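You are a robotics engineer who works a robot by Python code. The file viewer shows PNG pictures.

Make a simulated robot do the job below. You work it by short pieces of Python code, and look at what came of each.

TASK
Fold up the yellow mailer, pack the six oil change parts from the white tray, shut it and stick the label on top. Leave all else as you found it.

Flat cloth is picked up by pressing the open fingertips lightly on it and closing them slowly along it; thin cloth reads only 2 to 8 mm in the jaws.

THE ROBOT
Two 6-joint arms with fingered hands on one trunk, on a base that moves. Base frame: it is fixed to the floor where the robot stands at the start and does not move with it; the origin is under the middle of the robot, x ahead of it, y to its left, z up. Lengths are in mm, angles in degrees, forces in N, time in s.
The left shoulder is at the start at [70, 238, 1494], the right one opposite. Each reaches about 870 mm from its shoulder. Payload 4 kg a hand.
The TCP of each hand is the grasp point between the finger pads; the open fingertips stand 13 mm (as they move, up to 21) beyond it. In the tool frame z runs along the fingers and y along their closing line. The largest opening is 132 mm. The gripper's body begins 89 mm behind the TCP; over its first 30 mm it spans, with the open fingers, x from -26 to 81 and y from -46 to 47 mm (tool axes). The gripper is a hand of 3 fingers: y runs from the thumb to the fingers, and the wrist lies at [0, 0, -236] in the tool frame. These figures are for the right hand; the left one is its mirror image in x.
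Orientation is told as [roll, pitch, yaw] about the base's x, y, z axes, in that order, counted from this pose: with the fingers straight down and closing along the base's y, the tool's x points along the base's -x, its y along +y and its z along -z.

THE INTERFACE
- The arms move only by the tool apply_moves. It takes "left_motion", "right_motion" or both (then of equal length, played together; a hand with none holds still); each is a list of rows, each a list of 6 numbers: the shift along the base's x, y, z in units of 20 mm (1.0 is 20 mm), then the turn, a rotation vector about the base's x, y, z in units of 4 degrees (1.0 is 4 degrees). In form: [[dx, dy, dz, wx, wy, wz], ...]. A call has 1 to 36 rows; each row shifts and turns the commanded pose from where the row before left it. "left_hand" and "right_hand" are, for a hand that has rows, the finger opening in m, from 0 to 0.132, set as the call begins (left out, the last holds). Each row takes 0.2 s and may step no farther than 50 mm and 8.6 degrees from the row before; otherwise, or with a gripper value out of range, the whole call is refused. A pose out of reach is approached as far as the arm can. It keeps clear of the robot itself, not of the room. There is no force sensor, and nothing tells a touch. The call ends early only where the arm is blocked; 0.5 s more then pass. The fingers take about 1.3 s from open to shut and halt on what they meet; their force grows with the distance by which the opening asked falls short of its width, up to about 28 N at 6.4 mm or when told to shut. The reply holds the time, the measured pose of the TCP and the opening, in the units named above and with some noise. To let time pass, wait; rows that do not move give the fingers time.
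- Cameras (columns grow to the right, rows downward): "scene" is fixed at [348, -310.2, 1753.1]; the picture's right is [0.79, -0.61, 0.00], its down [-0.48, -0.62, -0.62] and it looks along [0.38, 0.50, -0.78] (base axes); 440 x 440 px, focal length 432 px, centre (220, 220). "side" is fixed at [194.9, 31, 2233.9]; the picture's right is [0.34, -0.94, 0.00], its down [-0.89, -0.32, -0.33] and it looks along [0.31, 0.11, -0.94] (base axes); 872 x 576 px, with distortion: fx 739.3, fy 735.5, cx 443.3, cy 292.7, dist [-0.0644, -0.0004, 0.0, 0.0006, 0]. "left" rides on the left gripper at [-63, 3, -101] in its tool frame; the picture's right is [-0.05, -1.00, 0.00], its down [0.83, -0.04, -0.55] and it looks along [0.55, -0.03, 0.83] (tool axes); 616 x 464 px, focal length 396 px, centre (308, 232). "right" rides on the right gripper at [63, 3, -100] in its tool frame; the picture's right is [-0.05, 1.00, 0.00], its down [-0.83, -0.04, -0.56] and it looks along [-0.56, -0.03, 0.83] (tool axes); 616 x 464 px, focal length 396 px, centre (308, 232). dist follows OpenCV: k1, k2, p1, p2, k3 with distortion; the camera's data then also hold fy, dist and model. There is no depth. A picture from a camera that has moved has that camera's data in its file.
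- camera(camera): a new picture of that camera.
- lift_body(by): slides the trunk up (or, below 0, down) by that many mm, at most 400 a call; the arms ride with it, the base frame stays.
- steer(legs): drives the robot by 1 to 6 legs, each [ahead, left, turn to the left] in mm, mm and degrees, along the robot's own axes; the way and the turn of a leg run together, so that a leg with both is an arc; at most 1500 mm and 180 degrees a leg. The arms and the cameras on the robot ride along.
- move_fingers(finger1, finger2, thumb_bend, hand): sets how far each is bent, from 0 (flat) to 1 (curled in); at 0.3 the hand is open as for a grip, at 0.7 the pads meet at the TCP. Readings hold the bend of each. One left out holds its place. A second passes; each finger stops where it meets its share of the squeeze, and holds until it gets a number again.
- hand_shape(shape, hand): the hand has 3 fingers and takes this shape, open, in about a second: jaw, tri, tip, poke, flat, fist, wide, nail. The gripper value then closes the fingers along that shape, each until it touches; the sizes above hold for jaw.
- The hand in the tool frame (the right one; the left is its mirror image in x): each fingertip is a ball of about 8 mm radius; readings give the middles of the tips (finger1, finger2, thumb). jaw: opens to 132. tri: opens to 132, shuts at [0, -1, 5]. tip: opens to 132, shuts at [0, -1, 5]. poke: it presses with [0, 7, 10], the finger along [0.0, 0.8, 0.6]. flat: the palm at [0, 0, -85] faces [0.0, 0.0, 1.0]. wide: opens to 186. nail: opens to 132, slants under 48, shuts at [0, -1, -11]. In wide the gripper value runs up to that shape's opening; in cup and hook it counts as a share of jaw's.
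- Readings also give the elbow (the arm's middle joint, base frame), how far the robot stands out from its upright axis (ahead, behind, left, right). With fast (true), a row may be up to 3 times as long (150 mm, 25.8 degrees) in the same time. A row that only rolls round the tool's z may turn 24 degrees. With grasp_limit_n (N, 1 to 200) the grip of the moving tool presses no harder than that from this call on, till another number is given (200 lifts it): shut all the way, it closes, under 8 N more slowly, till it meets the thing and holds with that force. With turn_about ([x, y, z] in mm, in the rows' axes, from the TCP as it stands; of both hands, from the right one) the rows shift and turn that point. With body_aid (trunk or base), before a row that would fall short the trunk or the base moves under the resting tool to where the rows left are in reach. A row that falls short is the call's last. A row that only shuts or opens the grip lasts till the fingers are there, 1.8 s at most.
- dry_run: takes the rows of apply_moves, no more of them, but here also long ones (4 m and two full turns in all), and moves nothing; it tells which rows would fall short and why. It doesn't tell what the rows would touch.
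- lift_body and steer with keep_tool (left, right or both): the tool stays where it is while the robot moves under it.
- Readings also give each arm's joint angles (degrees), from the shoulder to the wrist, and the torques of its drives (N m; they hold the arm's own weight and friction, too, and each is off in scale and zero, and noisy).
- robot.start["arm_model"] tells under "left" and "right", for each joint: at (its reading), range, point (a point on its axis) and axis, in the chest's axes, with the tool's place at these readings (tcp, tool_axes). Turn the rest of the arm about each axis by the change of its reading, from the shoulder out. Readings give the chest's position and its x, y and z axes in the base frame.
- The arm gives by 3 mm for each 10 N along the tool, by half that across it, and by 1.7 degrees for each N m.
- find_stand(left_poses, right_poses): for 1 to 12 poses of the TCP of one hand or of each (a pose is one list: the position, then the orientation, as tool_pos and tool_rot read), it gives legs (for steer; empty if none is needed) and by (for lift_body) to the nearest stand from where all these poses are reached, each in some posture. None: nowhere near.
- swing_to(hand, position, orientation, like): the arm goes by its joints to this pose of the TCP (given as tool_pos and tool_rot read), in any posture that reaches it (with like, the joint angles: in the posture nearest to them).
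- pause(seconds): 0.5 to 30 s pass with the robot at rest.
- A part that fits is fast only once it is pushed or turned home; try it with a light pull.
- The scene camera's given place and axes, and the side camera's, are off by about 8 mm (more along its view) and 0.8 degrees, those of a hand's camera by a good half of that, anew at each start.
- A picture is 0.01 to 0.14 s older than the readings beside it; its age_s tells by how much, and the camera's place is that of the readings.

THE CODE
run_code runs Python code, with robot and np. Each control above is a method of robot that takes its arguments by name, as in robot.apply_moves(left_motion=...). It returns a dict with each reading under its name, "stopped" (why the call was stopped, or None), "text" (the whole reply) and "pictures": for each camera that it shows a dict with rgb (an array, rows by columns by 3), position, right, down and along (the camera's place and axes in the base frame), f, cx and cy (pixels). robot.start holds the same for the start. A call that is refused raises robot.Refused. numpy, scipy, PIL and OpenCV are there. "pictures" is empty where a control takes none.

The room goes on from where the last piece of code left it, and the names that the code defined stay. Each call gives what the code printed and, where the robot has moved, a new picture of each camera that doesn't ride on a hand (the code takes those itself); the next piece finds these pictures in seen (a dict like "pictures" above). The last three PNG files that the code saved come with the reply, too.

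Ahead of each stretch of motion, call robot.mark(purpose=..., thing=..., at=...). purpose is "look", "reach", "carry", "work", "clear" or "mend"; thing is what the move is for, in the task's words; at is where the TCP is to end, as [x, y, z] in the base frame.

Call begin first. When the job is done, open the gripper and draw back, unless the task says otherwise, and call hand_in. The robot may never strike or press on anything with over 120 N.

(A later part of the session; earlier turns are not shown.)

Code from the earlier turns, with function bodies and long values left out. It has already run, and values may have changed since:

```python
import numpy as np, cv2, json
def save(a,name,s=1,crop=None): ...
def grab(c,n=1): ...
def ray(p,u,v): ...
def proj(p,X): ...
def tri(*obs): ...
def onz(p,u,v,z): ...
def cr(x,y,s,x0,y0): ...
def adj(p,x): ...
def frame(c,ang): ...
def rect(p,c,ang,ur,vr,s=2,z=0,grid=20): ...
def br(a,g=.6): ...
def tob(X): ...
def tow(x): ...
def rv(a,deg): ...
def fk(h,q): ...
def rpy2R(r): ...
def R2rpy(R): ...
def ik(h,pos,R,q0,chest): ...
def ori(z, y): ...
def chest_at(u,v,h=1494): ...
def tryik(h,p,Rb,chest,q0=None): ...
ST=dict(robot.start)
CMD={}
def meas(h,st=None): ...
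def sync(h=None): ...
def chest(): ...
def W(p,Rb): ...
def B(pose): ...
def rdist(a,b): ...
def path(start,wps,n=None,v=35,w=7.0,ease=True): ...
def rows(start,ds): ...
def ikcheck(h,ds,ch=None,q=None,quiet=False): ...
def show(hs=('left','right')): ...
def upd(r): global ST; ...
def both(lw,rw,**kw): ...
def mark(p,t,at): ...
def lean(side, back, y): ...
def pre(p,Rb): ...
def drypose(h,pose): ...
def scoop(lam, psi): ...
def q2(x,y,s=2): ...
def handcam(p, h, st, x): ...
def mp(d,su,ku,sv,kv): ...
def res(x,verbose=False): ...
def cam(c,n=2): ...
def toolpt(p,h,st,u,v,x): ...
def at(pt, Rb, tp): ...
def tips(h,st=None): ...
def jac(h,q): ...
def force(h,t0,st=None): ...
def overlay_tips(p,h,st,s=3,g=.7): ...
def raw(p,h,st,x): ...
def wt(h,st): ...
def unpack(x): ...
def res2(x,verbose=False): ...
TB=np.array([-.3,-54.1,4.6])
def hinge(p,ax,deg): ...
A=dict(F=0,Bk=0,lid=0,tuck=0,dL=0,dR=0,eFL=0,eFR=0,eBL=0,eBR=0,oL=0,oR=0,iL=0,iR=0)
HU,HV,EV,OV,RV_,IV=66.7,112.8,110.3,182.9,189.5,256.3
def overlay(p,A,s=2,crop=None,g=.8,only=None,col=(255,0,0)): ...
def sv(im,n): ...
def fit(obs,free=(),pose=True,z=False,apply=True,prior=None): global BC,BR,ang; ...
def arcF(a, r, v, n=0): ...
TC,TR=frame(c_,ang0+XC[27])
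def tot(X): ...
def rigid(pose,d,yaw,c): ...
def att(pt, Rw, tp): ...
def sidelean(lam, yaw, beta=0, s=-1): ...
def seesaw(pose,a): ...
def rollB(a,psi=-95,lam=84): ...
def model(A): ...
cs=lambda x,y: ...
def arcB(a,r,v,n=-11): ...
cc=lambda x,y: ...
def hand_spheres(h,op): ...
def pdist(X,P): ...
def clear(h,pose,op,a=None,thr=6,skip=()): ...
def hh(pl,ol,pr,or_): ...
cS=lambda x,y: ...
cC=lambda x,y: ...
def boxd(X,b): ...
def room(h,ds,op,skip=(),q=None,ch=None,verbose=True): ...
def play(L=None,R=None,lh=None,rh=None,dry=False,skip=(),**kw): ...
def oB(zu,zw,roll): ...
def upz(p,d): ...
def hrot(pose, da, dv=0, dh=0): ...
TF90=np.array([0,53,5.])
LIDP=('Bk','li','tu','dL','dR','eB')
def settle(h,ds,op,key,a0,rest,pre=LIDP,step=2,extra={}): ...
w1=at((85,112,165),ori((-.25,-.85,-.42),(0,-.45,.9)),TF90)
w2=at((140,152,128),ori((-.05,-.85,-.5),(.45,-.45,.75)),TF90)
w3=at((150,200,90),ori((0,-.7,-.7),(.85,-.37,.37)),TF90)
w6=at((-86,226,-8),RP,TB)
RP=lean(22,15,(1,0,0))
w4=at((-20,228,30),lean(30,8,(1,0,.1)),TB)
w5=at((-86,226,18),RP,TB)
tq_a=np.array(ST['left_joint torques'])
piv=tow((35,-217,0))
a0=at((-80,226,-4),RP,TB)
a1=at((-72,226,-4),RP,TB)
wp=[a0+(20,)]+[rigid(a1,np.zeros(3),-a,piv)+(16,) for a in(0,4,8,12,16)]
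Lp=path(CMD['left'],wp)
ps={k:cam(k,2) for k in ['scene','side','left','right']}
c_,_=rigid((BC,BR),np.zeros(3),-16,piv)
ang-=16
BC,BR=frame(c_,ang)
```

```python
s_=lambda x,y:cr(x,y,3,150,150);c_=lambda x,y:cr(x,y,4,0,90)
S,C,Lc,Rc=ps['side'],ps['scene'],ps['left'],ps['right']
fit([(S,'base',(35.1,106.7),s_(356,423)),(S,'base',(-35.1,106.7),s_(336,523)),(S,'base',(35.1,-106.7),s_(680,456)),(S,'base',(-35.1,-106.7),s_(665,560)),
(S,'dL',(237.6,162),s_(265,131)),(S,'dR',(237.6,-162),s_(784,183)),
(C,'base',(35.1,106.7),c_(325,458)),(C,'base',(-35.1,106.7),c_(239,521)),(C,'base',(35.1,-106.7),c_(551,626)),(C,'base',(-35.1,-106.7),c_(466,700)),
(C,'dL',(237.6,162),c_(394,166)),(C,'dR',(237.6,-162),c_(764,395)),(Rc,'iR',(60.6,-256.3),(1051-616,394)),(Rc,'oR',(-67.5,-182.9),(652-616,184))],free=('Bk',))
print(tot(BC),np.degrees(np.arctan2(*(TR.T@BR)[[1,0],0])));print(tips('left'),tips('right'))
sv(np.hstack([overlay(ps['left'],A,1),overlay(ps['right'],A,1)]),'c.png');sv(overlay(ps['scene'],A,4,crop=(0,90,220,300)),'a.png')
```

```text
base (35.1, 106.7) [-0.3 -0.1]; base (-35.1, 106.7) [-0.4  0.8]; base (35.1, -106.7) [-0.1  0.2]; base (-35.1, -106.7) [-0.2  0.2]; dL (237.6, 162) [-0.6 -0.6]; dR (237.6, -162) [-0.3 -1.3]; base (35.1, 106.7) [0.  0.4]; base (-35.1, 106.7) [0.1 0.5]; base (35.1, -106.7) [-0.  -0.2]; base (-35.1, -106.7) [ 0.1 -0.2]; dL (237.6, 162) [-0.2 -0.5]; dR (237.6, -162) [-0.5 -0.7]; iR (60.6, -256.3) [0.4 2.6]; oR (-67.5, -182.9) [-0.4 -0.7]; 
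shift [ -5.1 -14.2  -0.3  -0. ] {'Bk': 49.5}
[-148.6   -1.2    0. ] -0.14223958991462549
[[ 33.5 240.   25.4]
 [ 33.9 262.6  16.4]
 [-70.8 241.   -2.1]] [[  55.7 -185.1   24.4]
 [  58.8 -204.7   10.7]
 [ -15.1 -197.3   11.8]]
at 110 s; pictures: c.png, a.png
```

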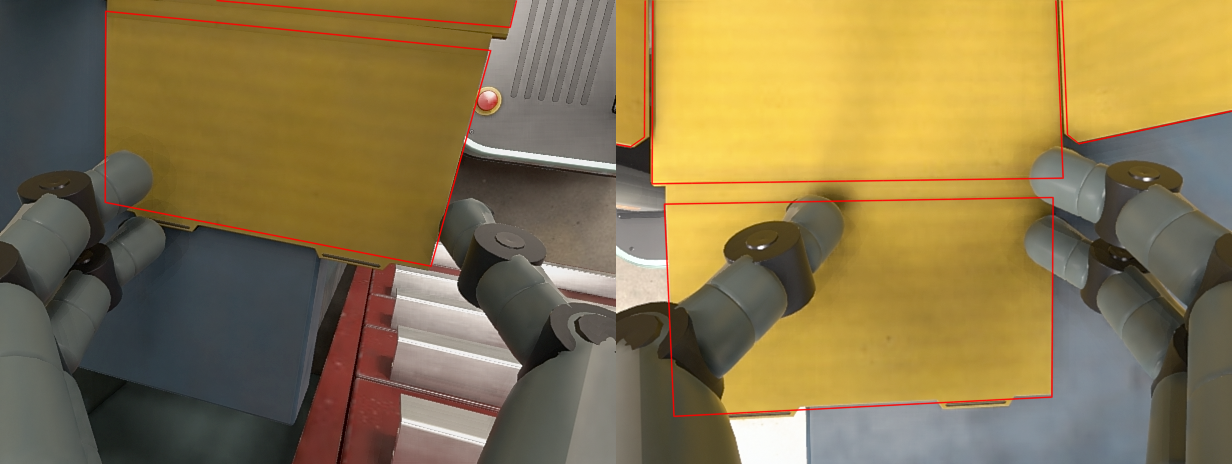

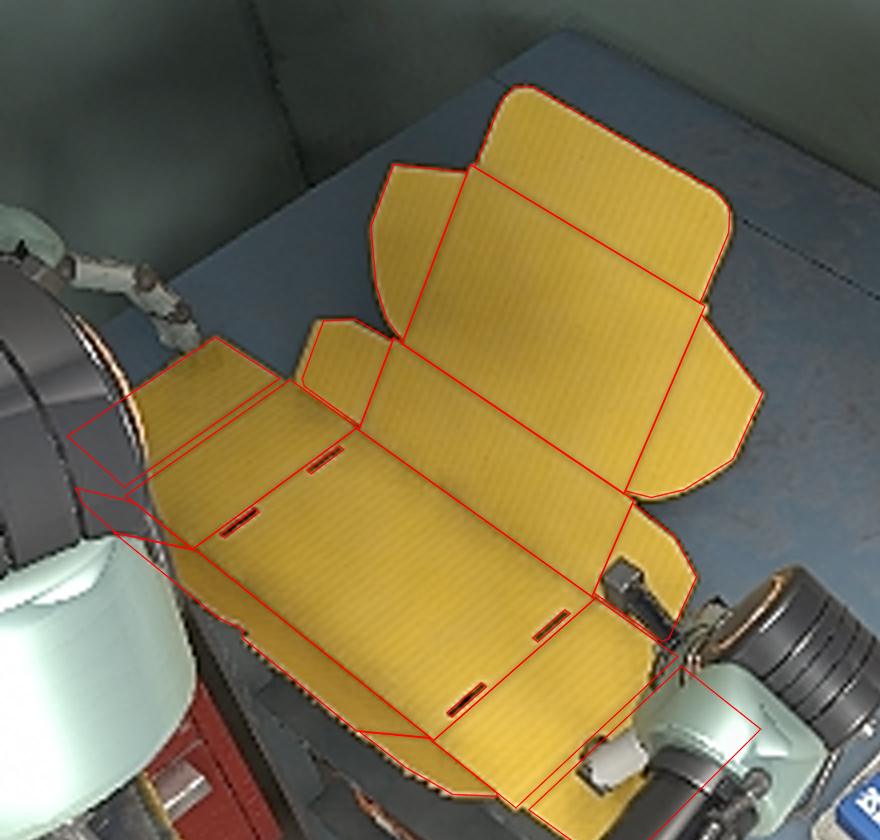

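```python
def er(a):a=np.radians(a);return np.array([np.cos(a),0,np.sin(a)])
def no(a):a=np.radians(a);return np.array([np.sin(a),0,-np.cos(a)])
def hk(a,r,v,ae,ln,gap=0,back=0):
    R=ori(-er(ae)*np.cos(np.radians(ln))+np.array([0,-np.sin(np.radians(ln)),0]),no(ae))
    return at(np.array([HU,v,0])+er(a)*r+no(a)*(10.5+gap)-R[:,2]*back,R,TF90)
u1=at((-78,244,40),lean(26,10,(1,0,0)),TB)
u2=W((90,235,170),lean(40,-5,(1,0,-.2)))
u3=hk(49.5,228,55,60,52,gap=14,back=95)
u4=hk(49.5,228,55,60,52,gap=8)
App=path(CMD['left'],[u1,u2,u3,u4+(25,)],v=45)
arc=[hk(a,r,v,ae,ln) for a,r,v,ae,ln in[(52,228,55,61,52),(65,228,52,70,52),(80,228,48,78,52),(95,228,44,80,52),(108,228,40,76,52),(118,226,38,66,52)]]
Arc=path(u4,arc,v=25)
arc2=[hk(a,r,v,ae,ln) for a,r,v,ae,ln in[(127,220,36,52,50),(135,205,34,42,48),(142,175,32,44,46),(149,140,30,52,45),(156,115,30,60,45),(163,100,30,66,45)]]
Arc2=path(arc[-1],arc2,v=22)
P=App+Arc+Arc2
q,_=ikcheck('left',P);room('left',P,90)
for i,(d,s_) in enumerate(zip(P,settle('left',P,90,'Bk',49.5,49.5,step=1.5))):
    print(i,B(d)[0].round(),tot(d[0]+d[1]@[0,0,-236]).round(),s_,clear('left',d,90,{'Bk':s_[0]},thr=7),round(hh(d,90,CMD['right'],55)))
print(len(App),len(Arc),len(Arc2))
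```

```text
left rows 38 ik err 36.7 margin 0 maxstep 11 end q [ -16.   -5.    0.  113.   44. -114.   21.] [(6, 2), (7, 14), (8, 21), (9, 20), (10, 16), (11, 12), (12, 7), (13, 5)]
left room {}
0 [-21. 248.  32.] [-216.  342.  244.] (49.5, []) [] 405
1 [-10. 248.  68.] [-187.  356.  275.] (49.5, []) [] 414
2 [ 20. 244.  98.] [-143.  365.  299.] (49.5, []) [] 416
3 [ 49. 240. 128.] [-100.  374.  322.] (49.5, []) [] 416
4 [ 79. 236. 159.] [-57. 382. 343.] (49.5, []) [] 413
5 [110. 220. 180.] [-12. 375. 354.] (49.5, []) [] 401
6 [141. 195. 197.] [ 34. 360. 359.] (49.5, []) [] 386
7 [172. 171. 213.] [ 78. 344. 362.] (49.5, []) [] 375
8 [202. 146. 229.] [122. 327. 363.] (49.5, []) [] 370
9 [214. 125. 232.] [139. 309. 357.] (49.5, []) [] 358
10 [206. 106. 220.] [130. 290. 346.] (49.5, []) [] 334
11 [197.  87. 208.] [122. 271. 334.] (49.5, []) ['tuck:A2 4'] 311
12 [189.  68. 196.] [113. 252. 322.] (49.5, []) ['tuck:A2 1'] 288
13 [184.  59. 191.] [109. 243. 316.] (49.5, []) ['tuck:A1 1'] 277
14 [175.  59. 198.] [ 99. 243. 324.] (52.5, ['tuck:A1 -4']) ['tuck:A1 3'] 275
15 [155.  58. 209.] [ 71. 242. 339.] (58.5, ['tuck:A2 -2']) ['tuck:A2 5'] 269
16 [135.  57. 218.] [ 41. 241. 353.] (64.5, ['tuck:A2 -0']) ['tuck:A2 7'] 263
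17 [113.  55. 226.] [ 11. 240. 363.] (69.0, ['tuck:A2 -5']) ['tuck:A2 2'] 259
18 [ 91.  54. 231.] [-18. 238. 371.] (75.0, ['tuck:A2 -2']) ['tuck:B2 4'] 255
19 [ 68.  52. 236.] [-48. 237. 378.] (81.0, ['tuck:B2 -1']) ['tuck:B2 5'] 253
20 [ 46.  51. 238.] [-74. 235. 380.] (85.5, ['tuck:B2 -5']) ['tuck:B2 1'] 253
21 [ 23.  49. 239.] [-99. 234. 382.] (91.5, ['tuck:Btip -4']) ['tuck:Btip 2'] 249
22 [ -0.  47. 240.] [-122.  232.  383.] (97.5, ['tuck:Btip -4']) ['tuck:Btip 2'] 243
23 [-23.  46. 238.] [-140.  230.  380.] (103.5, ['tuck:Btip -5']) ['tuck:Btip 1'] 238
24 [-46.  44. 236.] [-158.  229.  376.] (111.0, ['tuck:Btip -0']) ['tuck:Btip 6'] 234
25 [-67.  43. 231.] [-163.  227.  367.] (117.0, ['tuck:Btip -3']) ['tuck:Btip 2'] 230
26 [-77.  42. 229.] [-166.  227.  362.] (120.0, ['tuck:Btip -5']) ['tuck:Btip 1'] 229
27 [-82.  41. 226.] [-163.  225.  356.] (123.0, ['tuck:Btip -2']) ['tuck:Btip 4'] 228
28 [-91.  40. 221.] [-156.  222.  345.] (127.5, ['tuck:Btip -2']) ['tuck:Btip 4'] 226
29 [-99.  39. 211.] [-147.  217.  328.] (132.0, ['tuck:Btip -3']) ['tuck:Btip 3'] 224
30 [-103.   38.  196.] [-136.  213.  303.] (138.0, ['tuck:Btip -0']) ['tuck:Btip 5'] 222
31 [-102.   37.  176.] [-132.  208.  286.] (141.0, ['lid:Btip -4', 'tuck:Btip -0']) ['lid:Btip 1', 'tuck:Btip 4'] 219
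32 [-99.  36. 155.] [-129.  204.  270.] (145.5, ['lid:Btip -3']) ['lid:Btip 2'] 217
33 [-93.  34. 135.] [-131.  201.  259.] (148.5, ['lid:Btip -4']) ['lid:Btip 0'] 215
34 [-87.  34. 115.] [-133.  199.  247.] (153.0, ['lid:Btip -3']) ['lid:Btip 1'] 215
35 [-81.  34.  95.] [-140.  199.  236.] (157.5, ['lid:Btip -3']) ['lid:Btip 0'] 215
36 [-75.  34.  74.] [-148.  199.  223.] (165.0, ['lid:Btip -0']) ['lid:Btip 2'] 211
37 [-73.  34.  64.] [-153.  199.  217.] (168.0, ['lid:Btip -2']) ['lid:Btip 1'] 209
14 13 11
at 110 s; pictures: none, as the robot has not moved
```

```python
u2=W((80,235,140),lean(40,3,(1,0,0)))
u3=hk(49.5,216,76,84,55,gap=22,back=80)
u4=hk(49.5,216,76,84,55,gap=20)
App=path(CMD['left'],[u1,u2,u3,u4+(25,)],v=45)
arc=[hk(a,r,v,ae,ln,g) for a,r,v,ae,ln,g in[(54,218,74,84,55,8),(65,224,62,84,54,4),(80,228,50,84,52,0),(95,228,44,82,52,0),(108,228,42,77,52,0),(118,226,42,68,52,0)]]
Arc=path(u4,arc,v=25)
arc2=[hk(a,r,v,ae,ln) for a,r,v,ae,ln in[(127,220,44,58,50),(135,205,46,52,48),(142,175,48,54,46),(149,140,50,60,44),(156,115,50,66,42),(162,100,50,70,41)]]
Arc2=path(arc[-1],arc2,v=22)
P=App+Arc+Arc2
q,_=ikcheck('left',P);room('left',P,90)
for i,(d,s_) in enumerate(zip(P,settle('left',P,90,'Bk',49.5,49.5,step=1))):
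    print(i,B(d)[0].round(),s_,clear('left',d,90,{'Bk':s_[0]},thr=7))
print(len(App),len(Arc),len(Arc2))
```

```text
left rows 35 ik err 20.6 margin 0 maxstep 12 end q [ -17.   -4.    0.  117.   41. -113.   19.] [(23, 3), (24, 4), (25, 7), (26, 12), (27, 18), (28, 20), (29, 21), (30, 19)]
left room {}
0 [-21. 249.  32.] (49.5, []) []
1 [ -8. 248.  66.] (49.5, []) []
2 [ 25. 243.  93.] (49.5, []) []
3 [ 57. 238. 121.] (49.5, []) []
4 [ 89. 227. 145.] (49.5, []) []
5 [119. 201. 161.] (49.5, []) []
6 [149. 176. 178.] (49.5, []) []
7 [179. 150. 194.] (49.5, []) []
8 [183. 129. 186.] (49.5, []) []
9 [181. 110. 173.] (49.5, []) ['tuck:A2 3']
10 [179.  90. 159.] (49.5, []) ['tuck:A2 1']
11 [178.  80. 153.] (49.5, []) ['tuck:A1 1']
12 [169.  79. 161.] (52.5, ['tuck:A1 -2']) ['tuck:A1 2']
13 [153.  76. 178.] (58.5, ['tuck:A1 -0']) ['tuck:A1 4']
14 [135.  71. 193.] (63.5, ['tuck:A1 -1']) ['tuck:A1 3']
15 [117.  65. 208.] (68.5, ['tuck:A1 -2']) ['tuck:A1 2']
16 [ 96.  61. 217.] (73.5, ['tuck:A1 -3']) ['tuck:A1 2']
17 [ 74.  56. 227.] (78.5, ['tuck:A2 -4']) ['tuck:A2 1']
18 [ 52.  53. 233.] (84.5, ['tuck:A2 -1']) ['tuck:B2 3']
19 [ 28.  50. 236.] (90.5, ['tuck:B2 -0']) ['tuck:B2 4']
20 [  4.  48. 238.] (96.5, ['tuck:Btip -0']) ['tuck:Btip 3']
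21 [-19.  47. 237.] (102.5, ['tuck:Btip -3']) ['tuck:Btip 1']
22 [-43.  46. 235.] (109.5, ['tuck:Btip -1']) ['tuck:Btip 3']
23 [-66.  46. 230.] (116.5, ['tuck:Btip -2']) ['tuck:Btip 2']
24 [-78.  46. 227.] (120.5, ['tuck:Btip -1']) ['tuck:Btip 3']
25 [-86.  47. 222.] (123.5, ['tuck:Btip -1']) ['tuck:Btip 3']
26 [-100.   48.  213.] (129.5, ['tuck:Btip -2']) ['tuck:Btip 2']
27 [-108.   49.  194.] (135.5, ['tuck:Btip -3']) ['lid:Btip 4', 'tuck:Btip 1']
28 [-109.   50.  173.] (140.5, ['lid:Btip -1']) ['lid:Btip 2', 'tuck:Btip 3']
29 [-106.   51.  152.] (144.5, ['lid:Btip -2']) ['lid:Btip 1']
30 [-99.  52. 132.] (148.5, ['lid:Btip -1']) ['lid:Btip 2']
31 [-92.  53. 112.] (152.5, ['lid:Btip -1']) ['lid:Btip 1']
32 [-85.  53.  92.] (157.5, ['lid:Btip -0']) ['lid:Btip 2']
33 [-78.  53.  72.] (163.5, ['lid:Btip -0']) ['lid:Btip 2']
34 [-74.  53.  63.] (166.5, ['lid:Btip -1']) ['lid:Btip 0']
12 13 10
at 110 s; pictures: none, as the robot has not moved
```

```python
q=np.array(ST['left_joint angles'])
for i,d in enumerate(P):
    q,e,m=ik('left',d[0],d[1],q,chest())
    if i>=18 or i in(7,8,9,11):print(i,q.round(),round(e))
def scan(a,r,v):
    out=[]
    for ae in(50,60,70,80,90):
        row=[]
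        for ln in(40,50,60,70):
            d=hk(a,r,v,ae,ln);q,e,m=ik('left',d[0],d[1],[-17,0,0,117,41,-100,19],chest())
            c=[x for x in clear('left',d,90,{'Bk':a+4},thr=3) if 'tip' not in x or 'Ttip' in x]
            row.append('%4d%s'%(m if e<1 else -e,'*' if c else ' '))
        out.append('ae%d '%ae+''.join(row))
    print((a,r,v),' | '.join(out))
for x in[(118,226,42),(127,220,44),(135,205,46),(142,175,48),(149,140,50),(162,100,50)]:scan(*x)
```

```text
7 [  23.   18.    0.   85.   75. -106.   19.] 0
8 [  23.   15.    0.   84.   72. -105.   19.] 0
9 [  22.   12.    0.   84.   69. -104.   18.] 0
11 [  21.    7.    0.   84.   64. -103.   16.] 0
18 [   6.    5.    0.  122.   66. -113.   39.] 0
19 [   3.    5.    0.  126.   67. -114.   41.] 0
20 [  -1.    5.    0.  131.   68. -115.   43.] 0
21 [  -4.    6.    0.  134.   69. -115.   45.] 0
22 [  -8.    6.    0.  137.   70. -115.   47.] 1
23 [ -11.    8.    0.  137.   73. -115.   51.] 3
24 [ -13.    8.    0.  137.   74. -115.   53.] 4
25 [ -14.    9.    0.  137.   75. -115.   54.] 7
26 [ -16.   10.    0.  135.   78. -115.   57.] 12
27 [ -18.   11.    0.  132.   77. -115.   56.] 18
28 [ -19.   10.    0.  129.   74. -115.   52.] 20
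29 [ -19.    8.    0.  126.   70. -115.   47.] 21
30 [ -19.    6.    0.  124.   64. -115.   41.] 19
31 [ -18.    4.    0.  121.   58. -115.   35.] 15
32 [ -18.    0.    0.  120.   51. -115.   28.] 9
33 [ -17.   -3.    0.  118.   44. -115.   22.] 1
34 [ -17.   -4.    0.  117.   41. -113.   19.] 0
(118, 226, 42) ae50  -52  -22    3   16  | ae60  -43  -15    7   13  | ae70  -35   -7    7   11  | ae80  -27    0    4    9  | ae90  -26   -7    2    9 
(127, 220, 44) ae50  -47  -18    6   15  | ae60  -38  -10   10   13  | ae70  -29   -2    6   11  | ae80  -23    0    4   10  | ae90  -26   -9    3    9 
(135, 205, 46) ae50  -44  -15    7   18  | ae60  -34   -6   12   16  | ae70  -24    2    9   14  | ae80  -13    2    7   14  | ae90  -16    0    6   14 
(142, 175, 48) ae50  -42  -13    7   18  | ae60  -30   -2   12   22  | ae70  -18    5   16   22  | ae80   -3    9   14   21  | ae90   -1    7   13   21 
(149, 140, 50) ae50  -39  -10    7   16  | ae60  -25    0   12   20  | ae70  -10*   7*  18*  23* | ae80    2*  14*  21*  24* | ae90    2*  15*  21*  24*
(162, 100, 50) ae50  -32   -4    7   15  | ae60  -16    3   12   19  | ae70    0   10   18   20  | ae80    4*  13*  18*  21* | ae90    4*  13*  18*  21*
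at 110 s; pictures: none, as the robot has not moved
```

```python
arc=[hk(a,r,v,ae,ln,g) for a,r,v,ae,ln,g in[(54,218,74,84,55,8),(65,224,62,84,56,4),(80,228,50,84,57,0),(95,228,42,82,58,0),(108,228,38,75,59,1),(118,226,36,66,60,3)]]
Arc=path(u4,arc,v=25)
arc2=[hk(a,r,v,ae,ln,g) for a,r,v,ae,ln,g in[(127,220,35,58,61,6),(135,205,35,53,62,8),(142,175,35,54,61,9),(149,140,35,60,59,9),(156,115,35,66,57,9),(163,100,35,70,55,9)]]
Arc2=path(arc[-1],arc2,v=22)
P=App+Arc+Arc2
q,w_=ikcheck('left',P);room('left',P,90)
print([(s_[0],s_[1][:1]) for s_ in settle('left',P,90,'Bk',49.5,49.5,step=1)][20:])
assert w_[0]<1
mark('reach','yellow mailer: lid and back wall',u4[0]);play(L=App)
mark('work','yellow mailer: fold the back wall over',arc[-1][0]);play(L=Arc)
show()
ps={k:cam(k,2) for k in ['scene','side','left','right']}
A['Bk']=116
sv(overlay(ps['scene'],A,4,crop=(0,90,220,300)),'a.png');sv(overlay(ps['side'],A,3,crop=(150,150,500,400)),'b.png')
sv(np.hstack([overlay(ps['left'],A,1),overlay(ps['right'],A,1)]),'c.png')
```

```text
left rows 35 ik err 0.0 margin 8 maxstep 12 end q [ -20.    3.    0.  113.   60. -102.   19.] []
left room {}
[(95.5, ['tuck:Btip -2']), (102.5, ['tuck:Btip -0']), (108.5, ['tuck:Btip -3']), (116.5, ['tuck:Btip -0']), (119.5, ['tuck:Btip -3']), (123.5, ['tuck:Btip -0']), (129.5, ['tuck:Btip -2']), (135.5, ['tuck:Btip -2']), (139.5, ['lid:Btip -1']), (143.5, ['lid:Btip -0']), (146.5, ['lid:Btip -1']), (150.5, ['lid:Btip -0']), (154.5, ['lid:Btip -1']), (160.5, ['lid:Btip -0']), (163.5, ['lid:Btip -1'])]
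left box pos [-74.9  41.9 231.3] meas-cmd [-0.   1.6  1.6] rot dev [0.1 0.  0.3] w 90.0 nail q [-15.6, 12.2, 0.0, 135.3, 80.5, -105.9, 51.9] tq [2.28, 0.99, -0.14, 5.8, 0.5, 0.0, 0.05]
right box pos [  21.2 -199.3   18.8] meas-cmd [2.6 2.8 8.2] rot dev [ 0.1  0.3 -0.1] w 54.5 jaw q [-16.1, 20.6, 0.0, 109.4, 55.4, -84.2, 2.9] tq [-0.36, 5.32, -0.37, -0.7, -2.52, 0.48, -0.51]
at 117 s; pictures: scene, side, a.png, b.png, c.png
```

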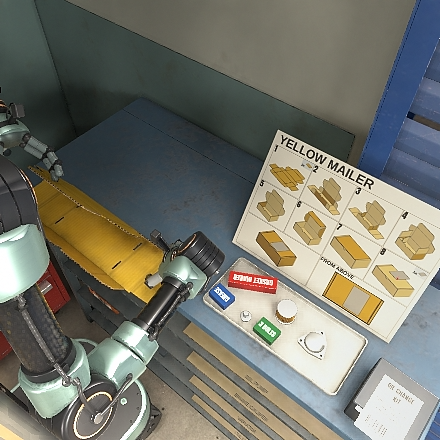

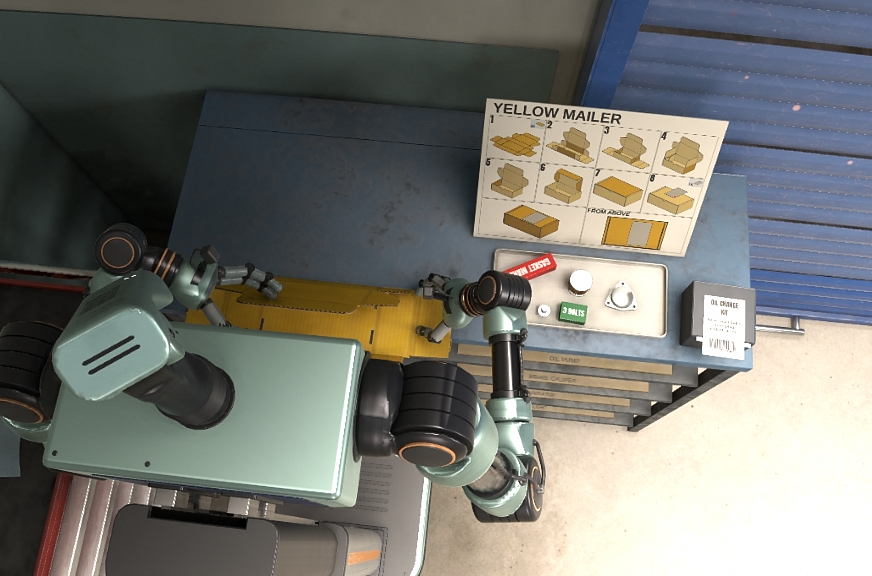

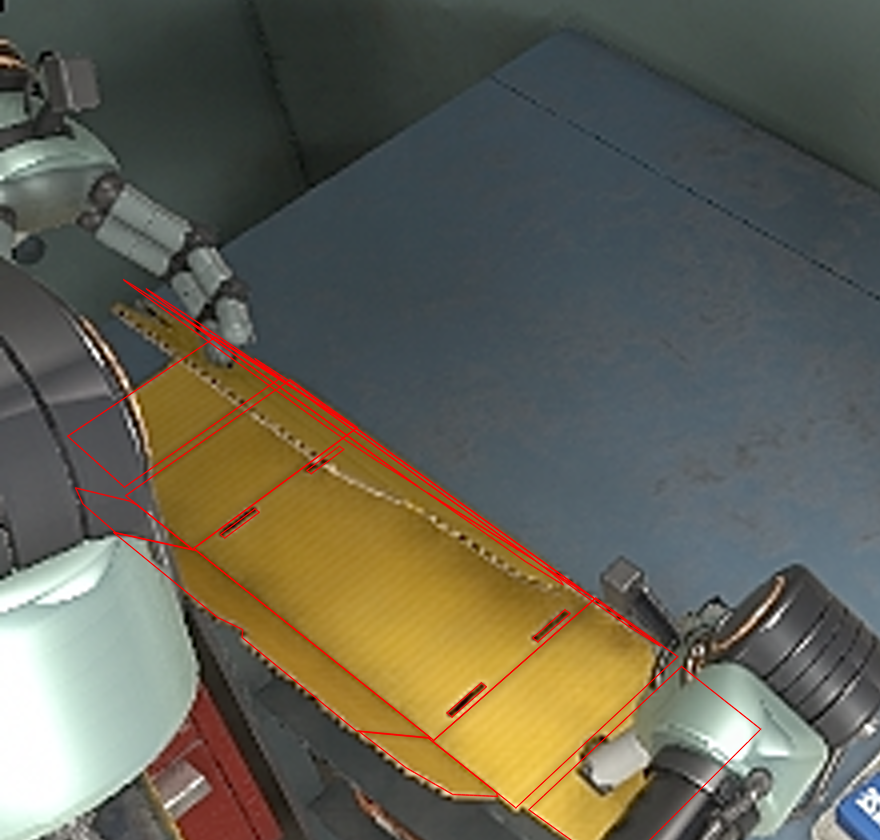

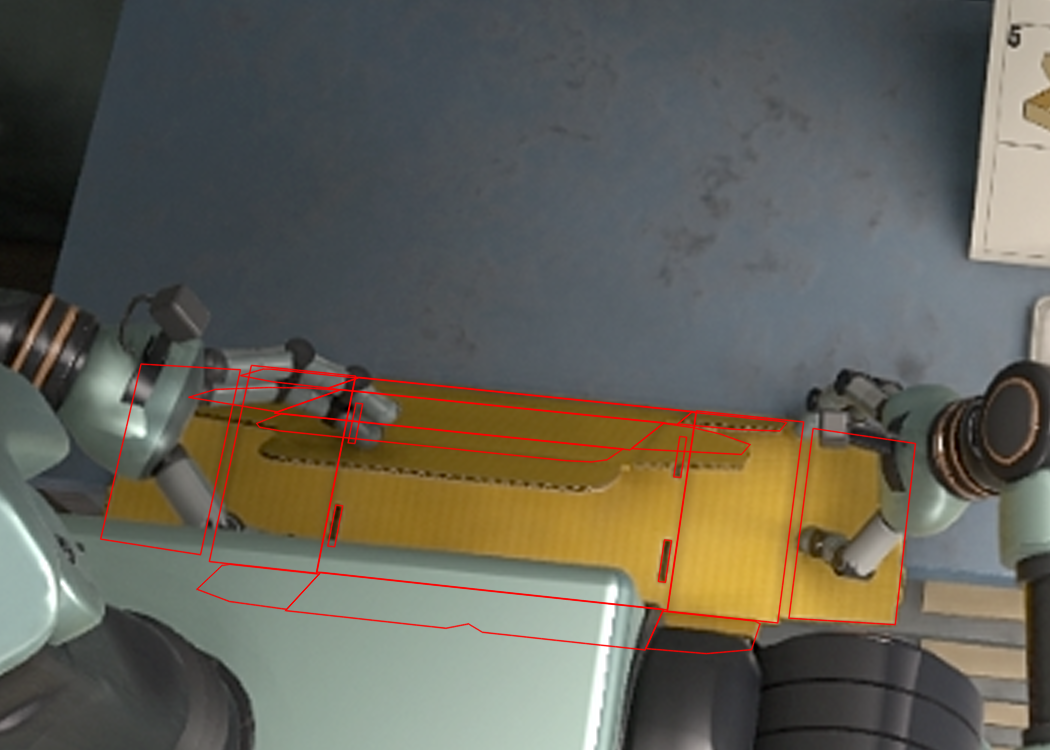

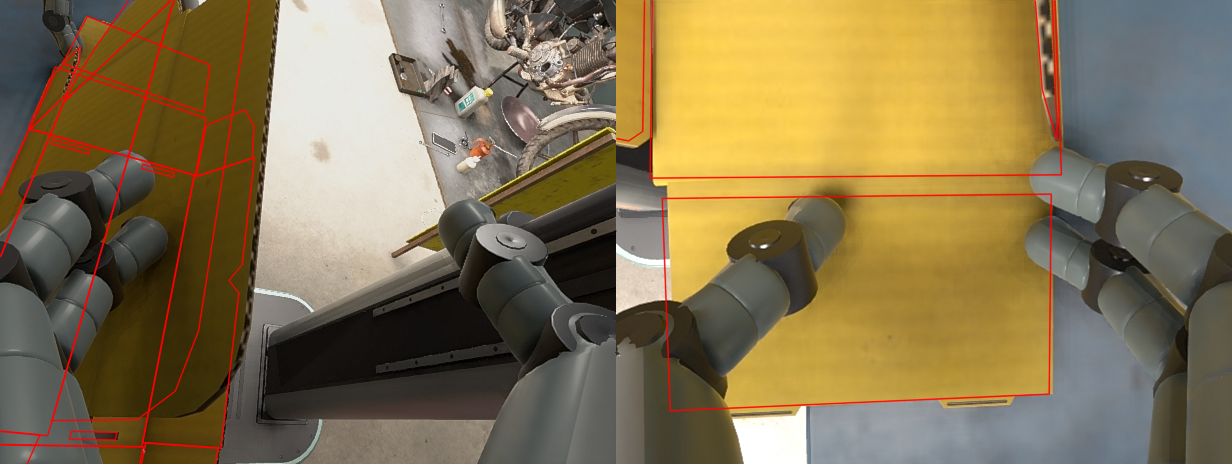

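```python
mark('work','yellow mailer: overfold the back wall so it stays up',arc2[-1][0]);play(L=Arc2)
show();print(tips('left'))
ps={k:cam(k,2) for k in ['scene','side','left','right']}
A['Bk']=160
sv(overlay(ps['scene'],A,4,crop=(0,130,220,340)),'a.png');sv(overlay(ps['side'],A,3,crop=(150,200,500,400)),'b.png')
sv(np.hstack([overlay(ps['left'],A,1),overlay(ps['right'],A,1)]),'c.png')
```

```text
left box pos [-73.3  40.2  76.4] meas-cmd [-1.2  1.1  7.7] rot dev [-0.8 -1.1 -0.3] w 83.0 nail q [-20.4, 3.5, 0.0, 114.3, 61.2, -102.4, 19.3] tq [-1.31, 4.2, -0.13, -0.84, -3.56, 0.44, 0.46]
right box pos [  21.  -201.3   18.4] meas-cmd [2.4 0.9 7.8] rot dev [ 0.1 -0.3 -0.5] w 54.3 jaw q [-16.2, 20.5, 0.0, 109.3, 55.2, -83.7, 2.7] tq [-0.68, 5.37, -0.13, -0.66, -2.41, -0.07, -0.38]
[[ -21.3   28.9   65.9]
 [ -41.4   42.7   52.1]
 [-125.8   37.8   91.3]]
at 122 s; pictures: scene, side, a.png, b.png, c.png
```

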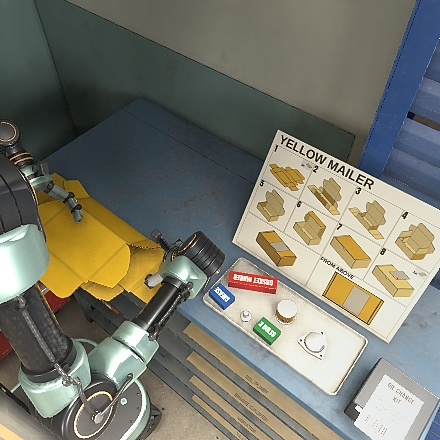

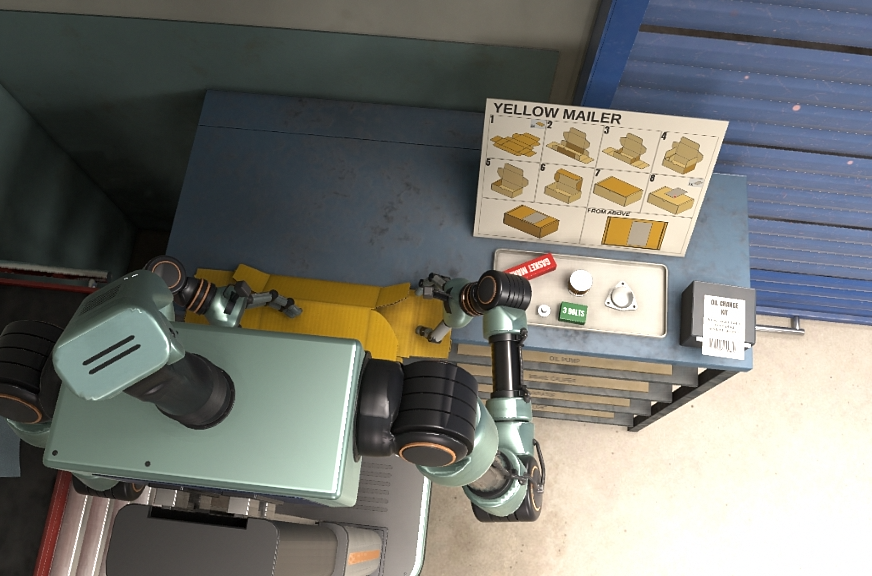

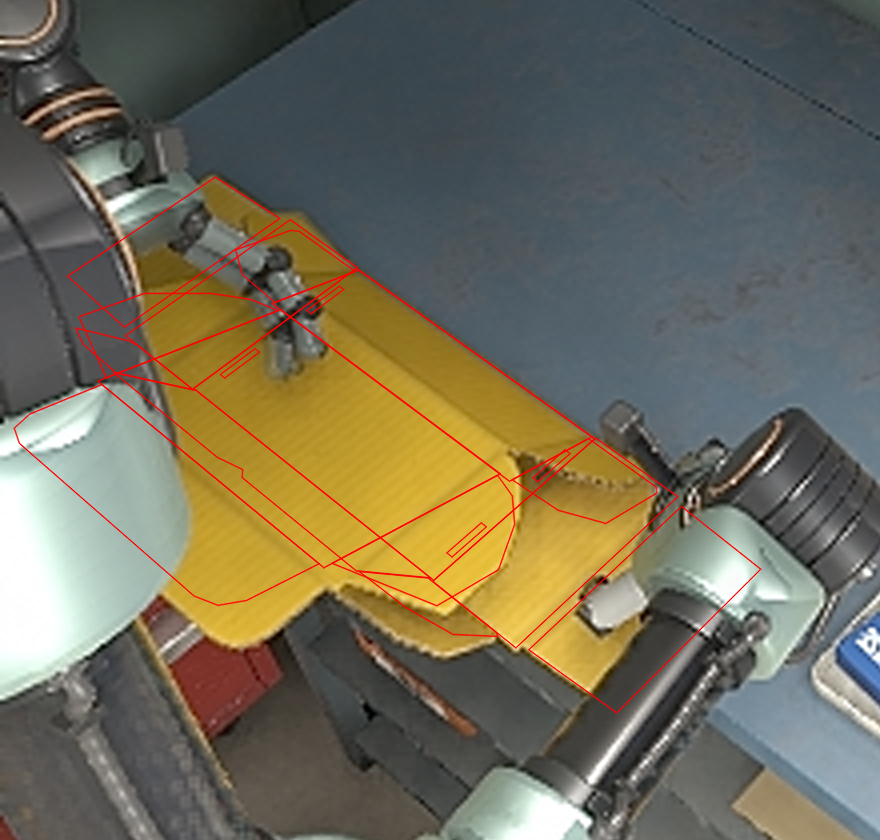

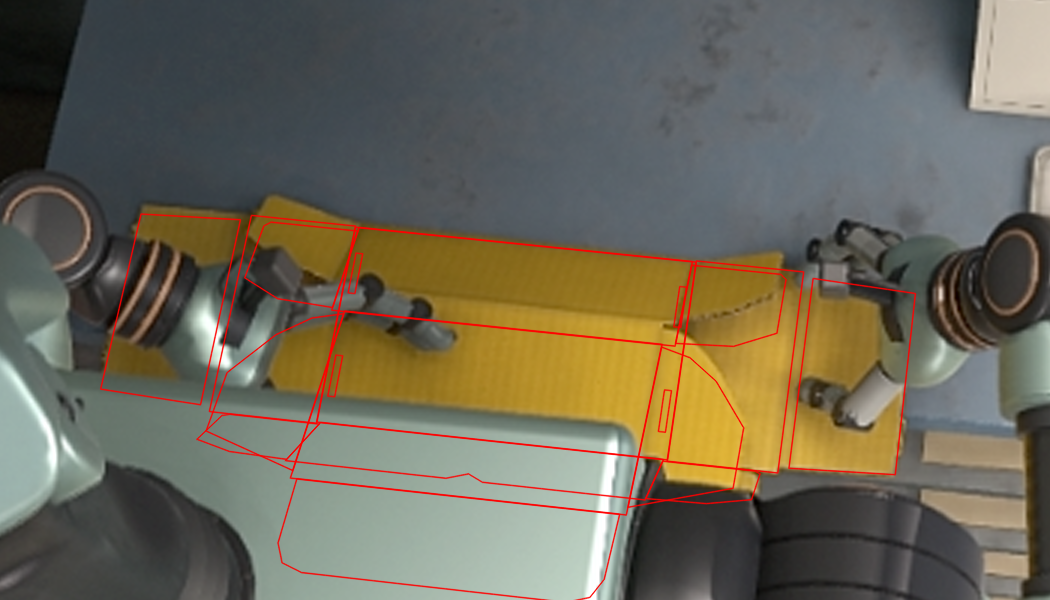

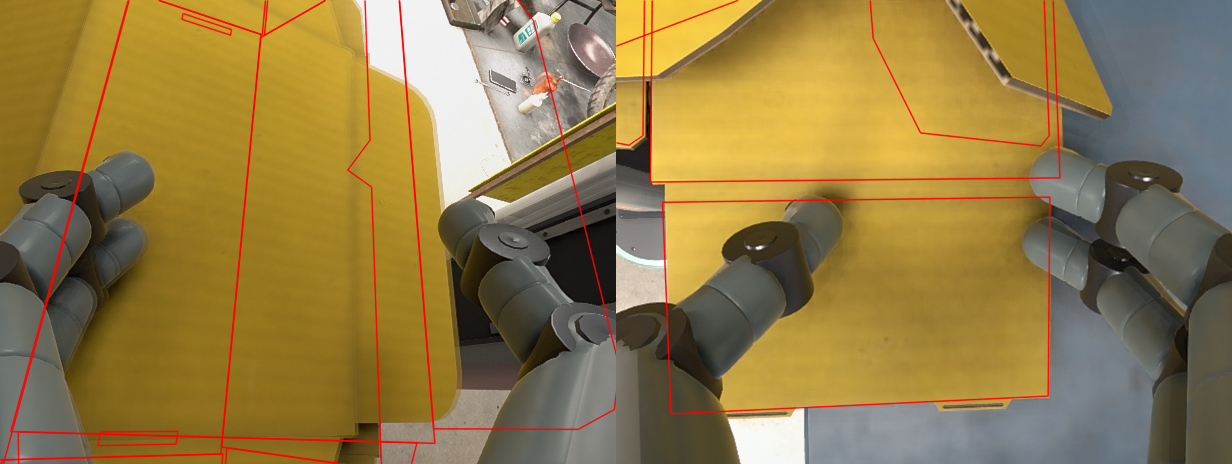

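```python
s_=lambda x,y:cr(x,y,3,150,200);c_=lambda x,y:cr(x,y,4,0,130)
S,C,Lc,Rc=ps['side'],ps['scene'],ps['left'],ps['right']
A.update(Bk=140,lid=35,eBR=-20)
fit([(S,'Bk',(135.8,-106),s_(675,326)),(C,'Bk',(135.8,-106),c_(515,453)),(S,'eBR',(71,-171),s_(781,254)),(S,'eBR',(117.7,-172.4),s_(778,292)),(S,'eBL',(71,171),s_(270,196)),
(Rc,'eBR',(71,-171),(1110-616,113)),(Rc,'eBR',(117.7,-172.4),(1008-616,84)),(C,'dR',(237.6,-162),c_(446,613)),(C,'dR',(192.9,-162),c_(505,567)),(C,'lid',(264.5,-102),c_(332,594)),(C,'eFR',(-117.7,-172.4),c_(452,657))],free=('Bk','lid','eBR','eBL','F'),pose=False)
print(force('left',[2.3,1,-.14,5.8,.5,0,0]))
sv(overlay(C,A,4,crop=(0,130,220,340)),'a.png');sv(overlay(S,A,3,crop=(150,200,500,400)),'b.png')
sv(np.hstack([overlay(ps['left'],A,1),overlay(ps['right'],A,1)]),'c.png')
```

```text
Bk (135.8, -106) [-2.5 -0.5]; Bk (135.8, -106) [-1.1 -0.1]; eBR (71, -171) [-0.5 -1.9]; eBR (117.7, -172.4) [-2.  -0.4]; eBL (71, 171) [-0.5 -0.1]; eBR (71, -171) [-1.5  0.3]; eBR (117.7, -172.4) [-0.2 -6.9]; dR (237.6, -162) [-0.3  1.3]; dR (192.9, -162) [-0.  -0.3]; lid (264.5, -102) [ 0.7 -0.8]; eFR (-117.7, -172.4) [-2.6 -0.4]; 
shift [ 0. -0.  0. -0.] {'Bk': 145.2, 'lid': 33.3, 'eBR': -19.9, 'eBL': -20.4, 'F': 39.4}
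[-0.6  2.1 22.4]
at 122 s; pictures: a.png, b.png, c.png
```

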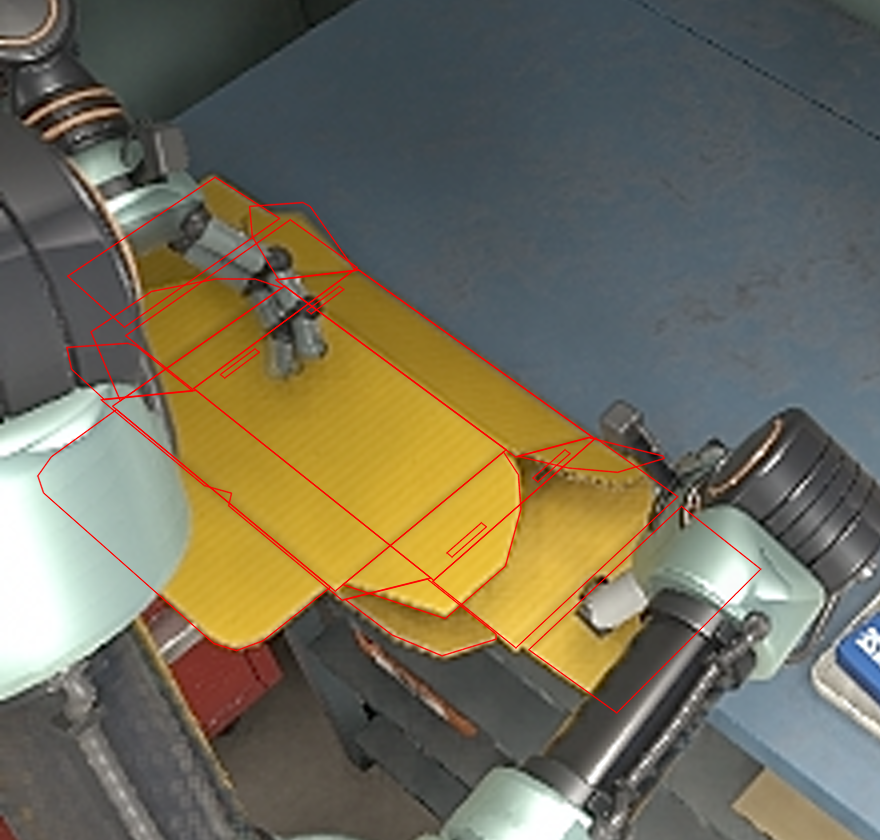

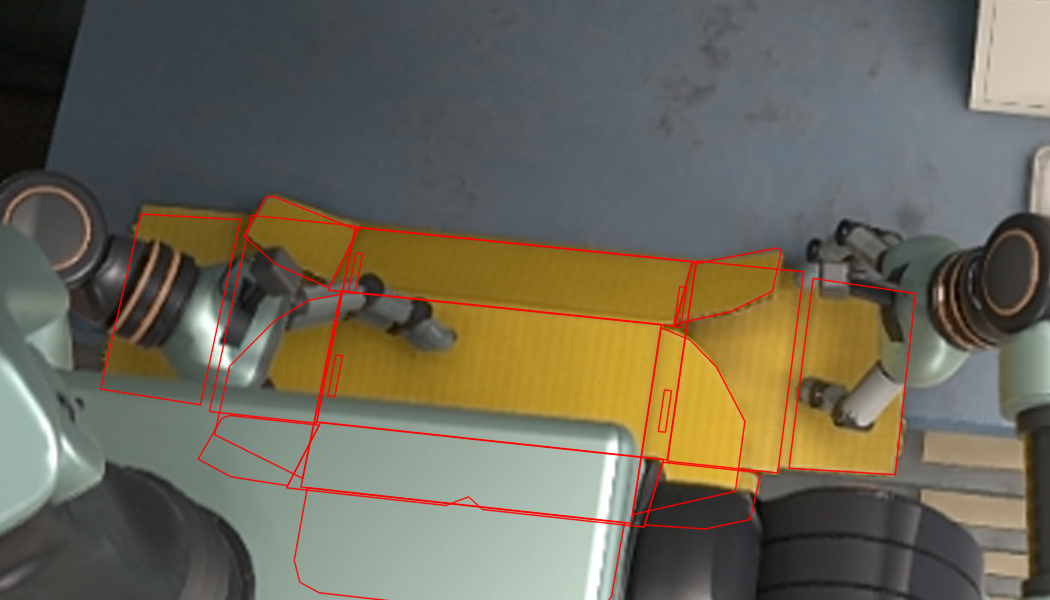

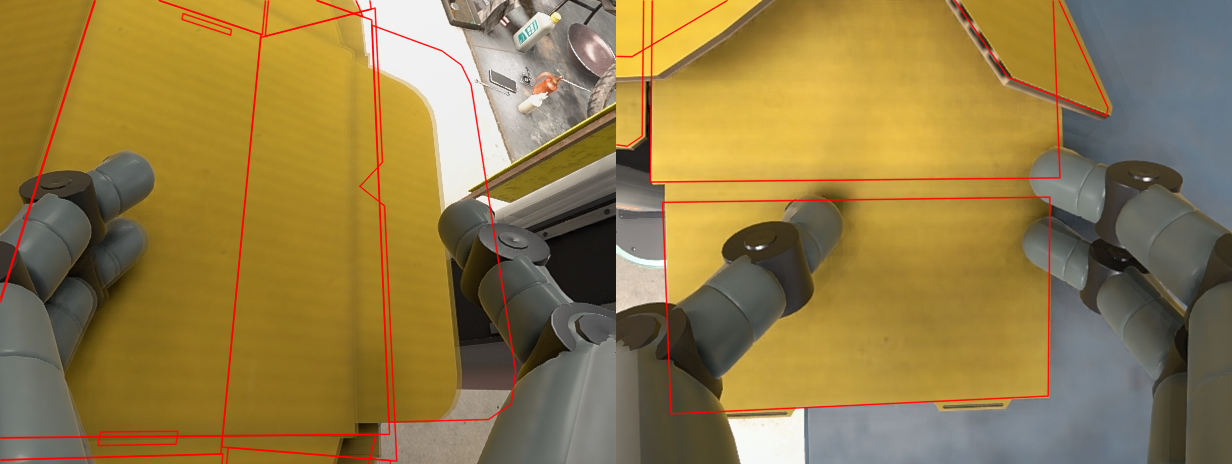

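```python
def Rh(ae,ln):return ori(-er(ae)*np.cos(np.radians(ln))+np.array([0,-np.sin(np.radians(ln)),0]),no(ae))
wp=[at((-52,80,84),Rh(68,55),TF90),at((-46,130,114),Rh(74,53),TF90),at((5,146,148),Rh(84,52),TF90),at((62,152,156),Rh(90,50),TF90),at((80,205,160),Rh(92,46),TF90)]
Lp=path(CMD['left'],wp,v=26)
for i,(d,s_) in enumerate(zip(Lp,settle('left',Lp,90,'Bk',143,80,step=1,extra={'lid':18}))):print(i,B(d)[0].round(),s_)
mark('clear','yellow mailer: let the lid rise',Lp[-1][0]);play(L=Lp)
upd(robot.pause(seconds=.7))
ps={k:cam(k,2) for k in ['scene','side','left','right']}
A.update(Bk=80,lid=15,eBR=-8,eBL=-8,F=52)
sv(overlay(ps['scene'],A,4,crop=(0,100,220,320)),'a.png');sv(overlay(ps['side'],A,3,crop=(150,200,500,400)),'b.png')
sv(np.hstack([overlay(ps['left'],A,1),overlay(ps['right'],A,1)]),'c.png')
```

```text
0 [-77.  47.  76.] (155, ['lid:Btip -0'])
1 [-88.  64.  90.] (149, ['lid:Btip -1'])
2 [-98.  81. 104.] (144, ['lid:Btip -2'])
3 [-99. 102. 115.] (139, ['lid:Btip -2', 'dL:Btip -2'])
4 [-97. 123. 126.] (134, ['dL:Btip -2'])
5 [-86. 137. 137.] (127, ['dL:Btip -2'])
6 [-65. 144. 148.] (117, ['dL:Btip -2'])
7 [-44. 150. 157.] (107, ['dL:Btip -3'])
8 [-20. 153. 158.] (98, ['dL:Btip -2'])
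9 [  4. 155. 159.] (89, ['dL:Btip -0'])
10 [ 15. 174. 160.] (83, ['dL:Atip -1'])
11 [ 23. 197. 161.] (80, [])
12 [ 27. 209. 162.] (80, [])
at 126 s; pictures: scene, side, a.png, b.png, c.png
```

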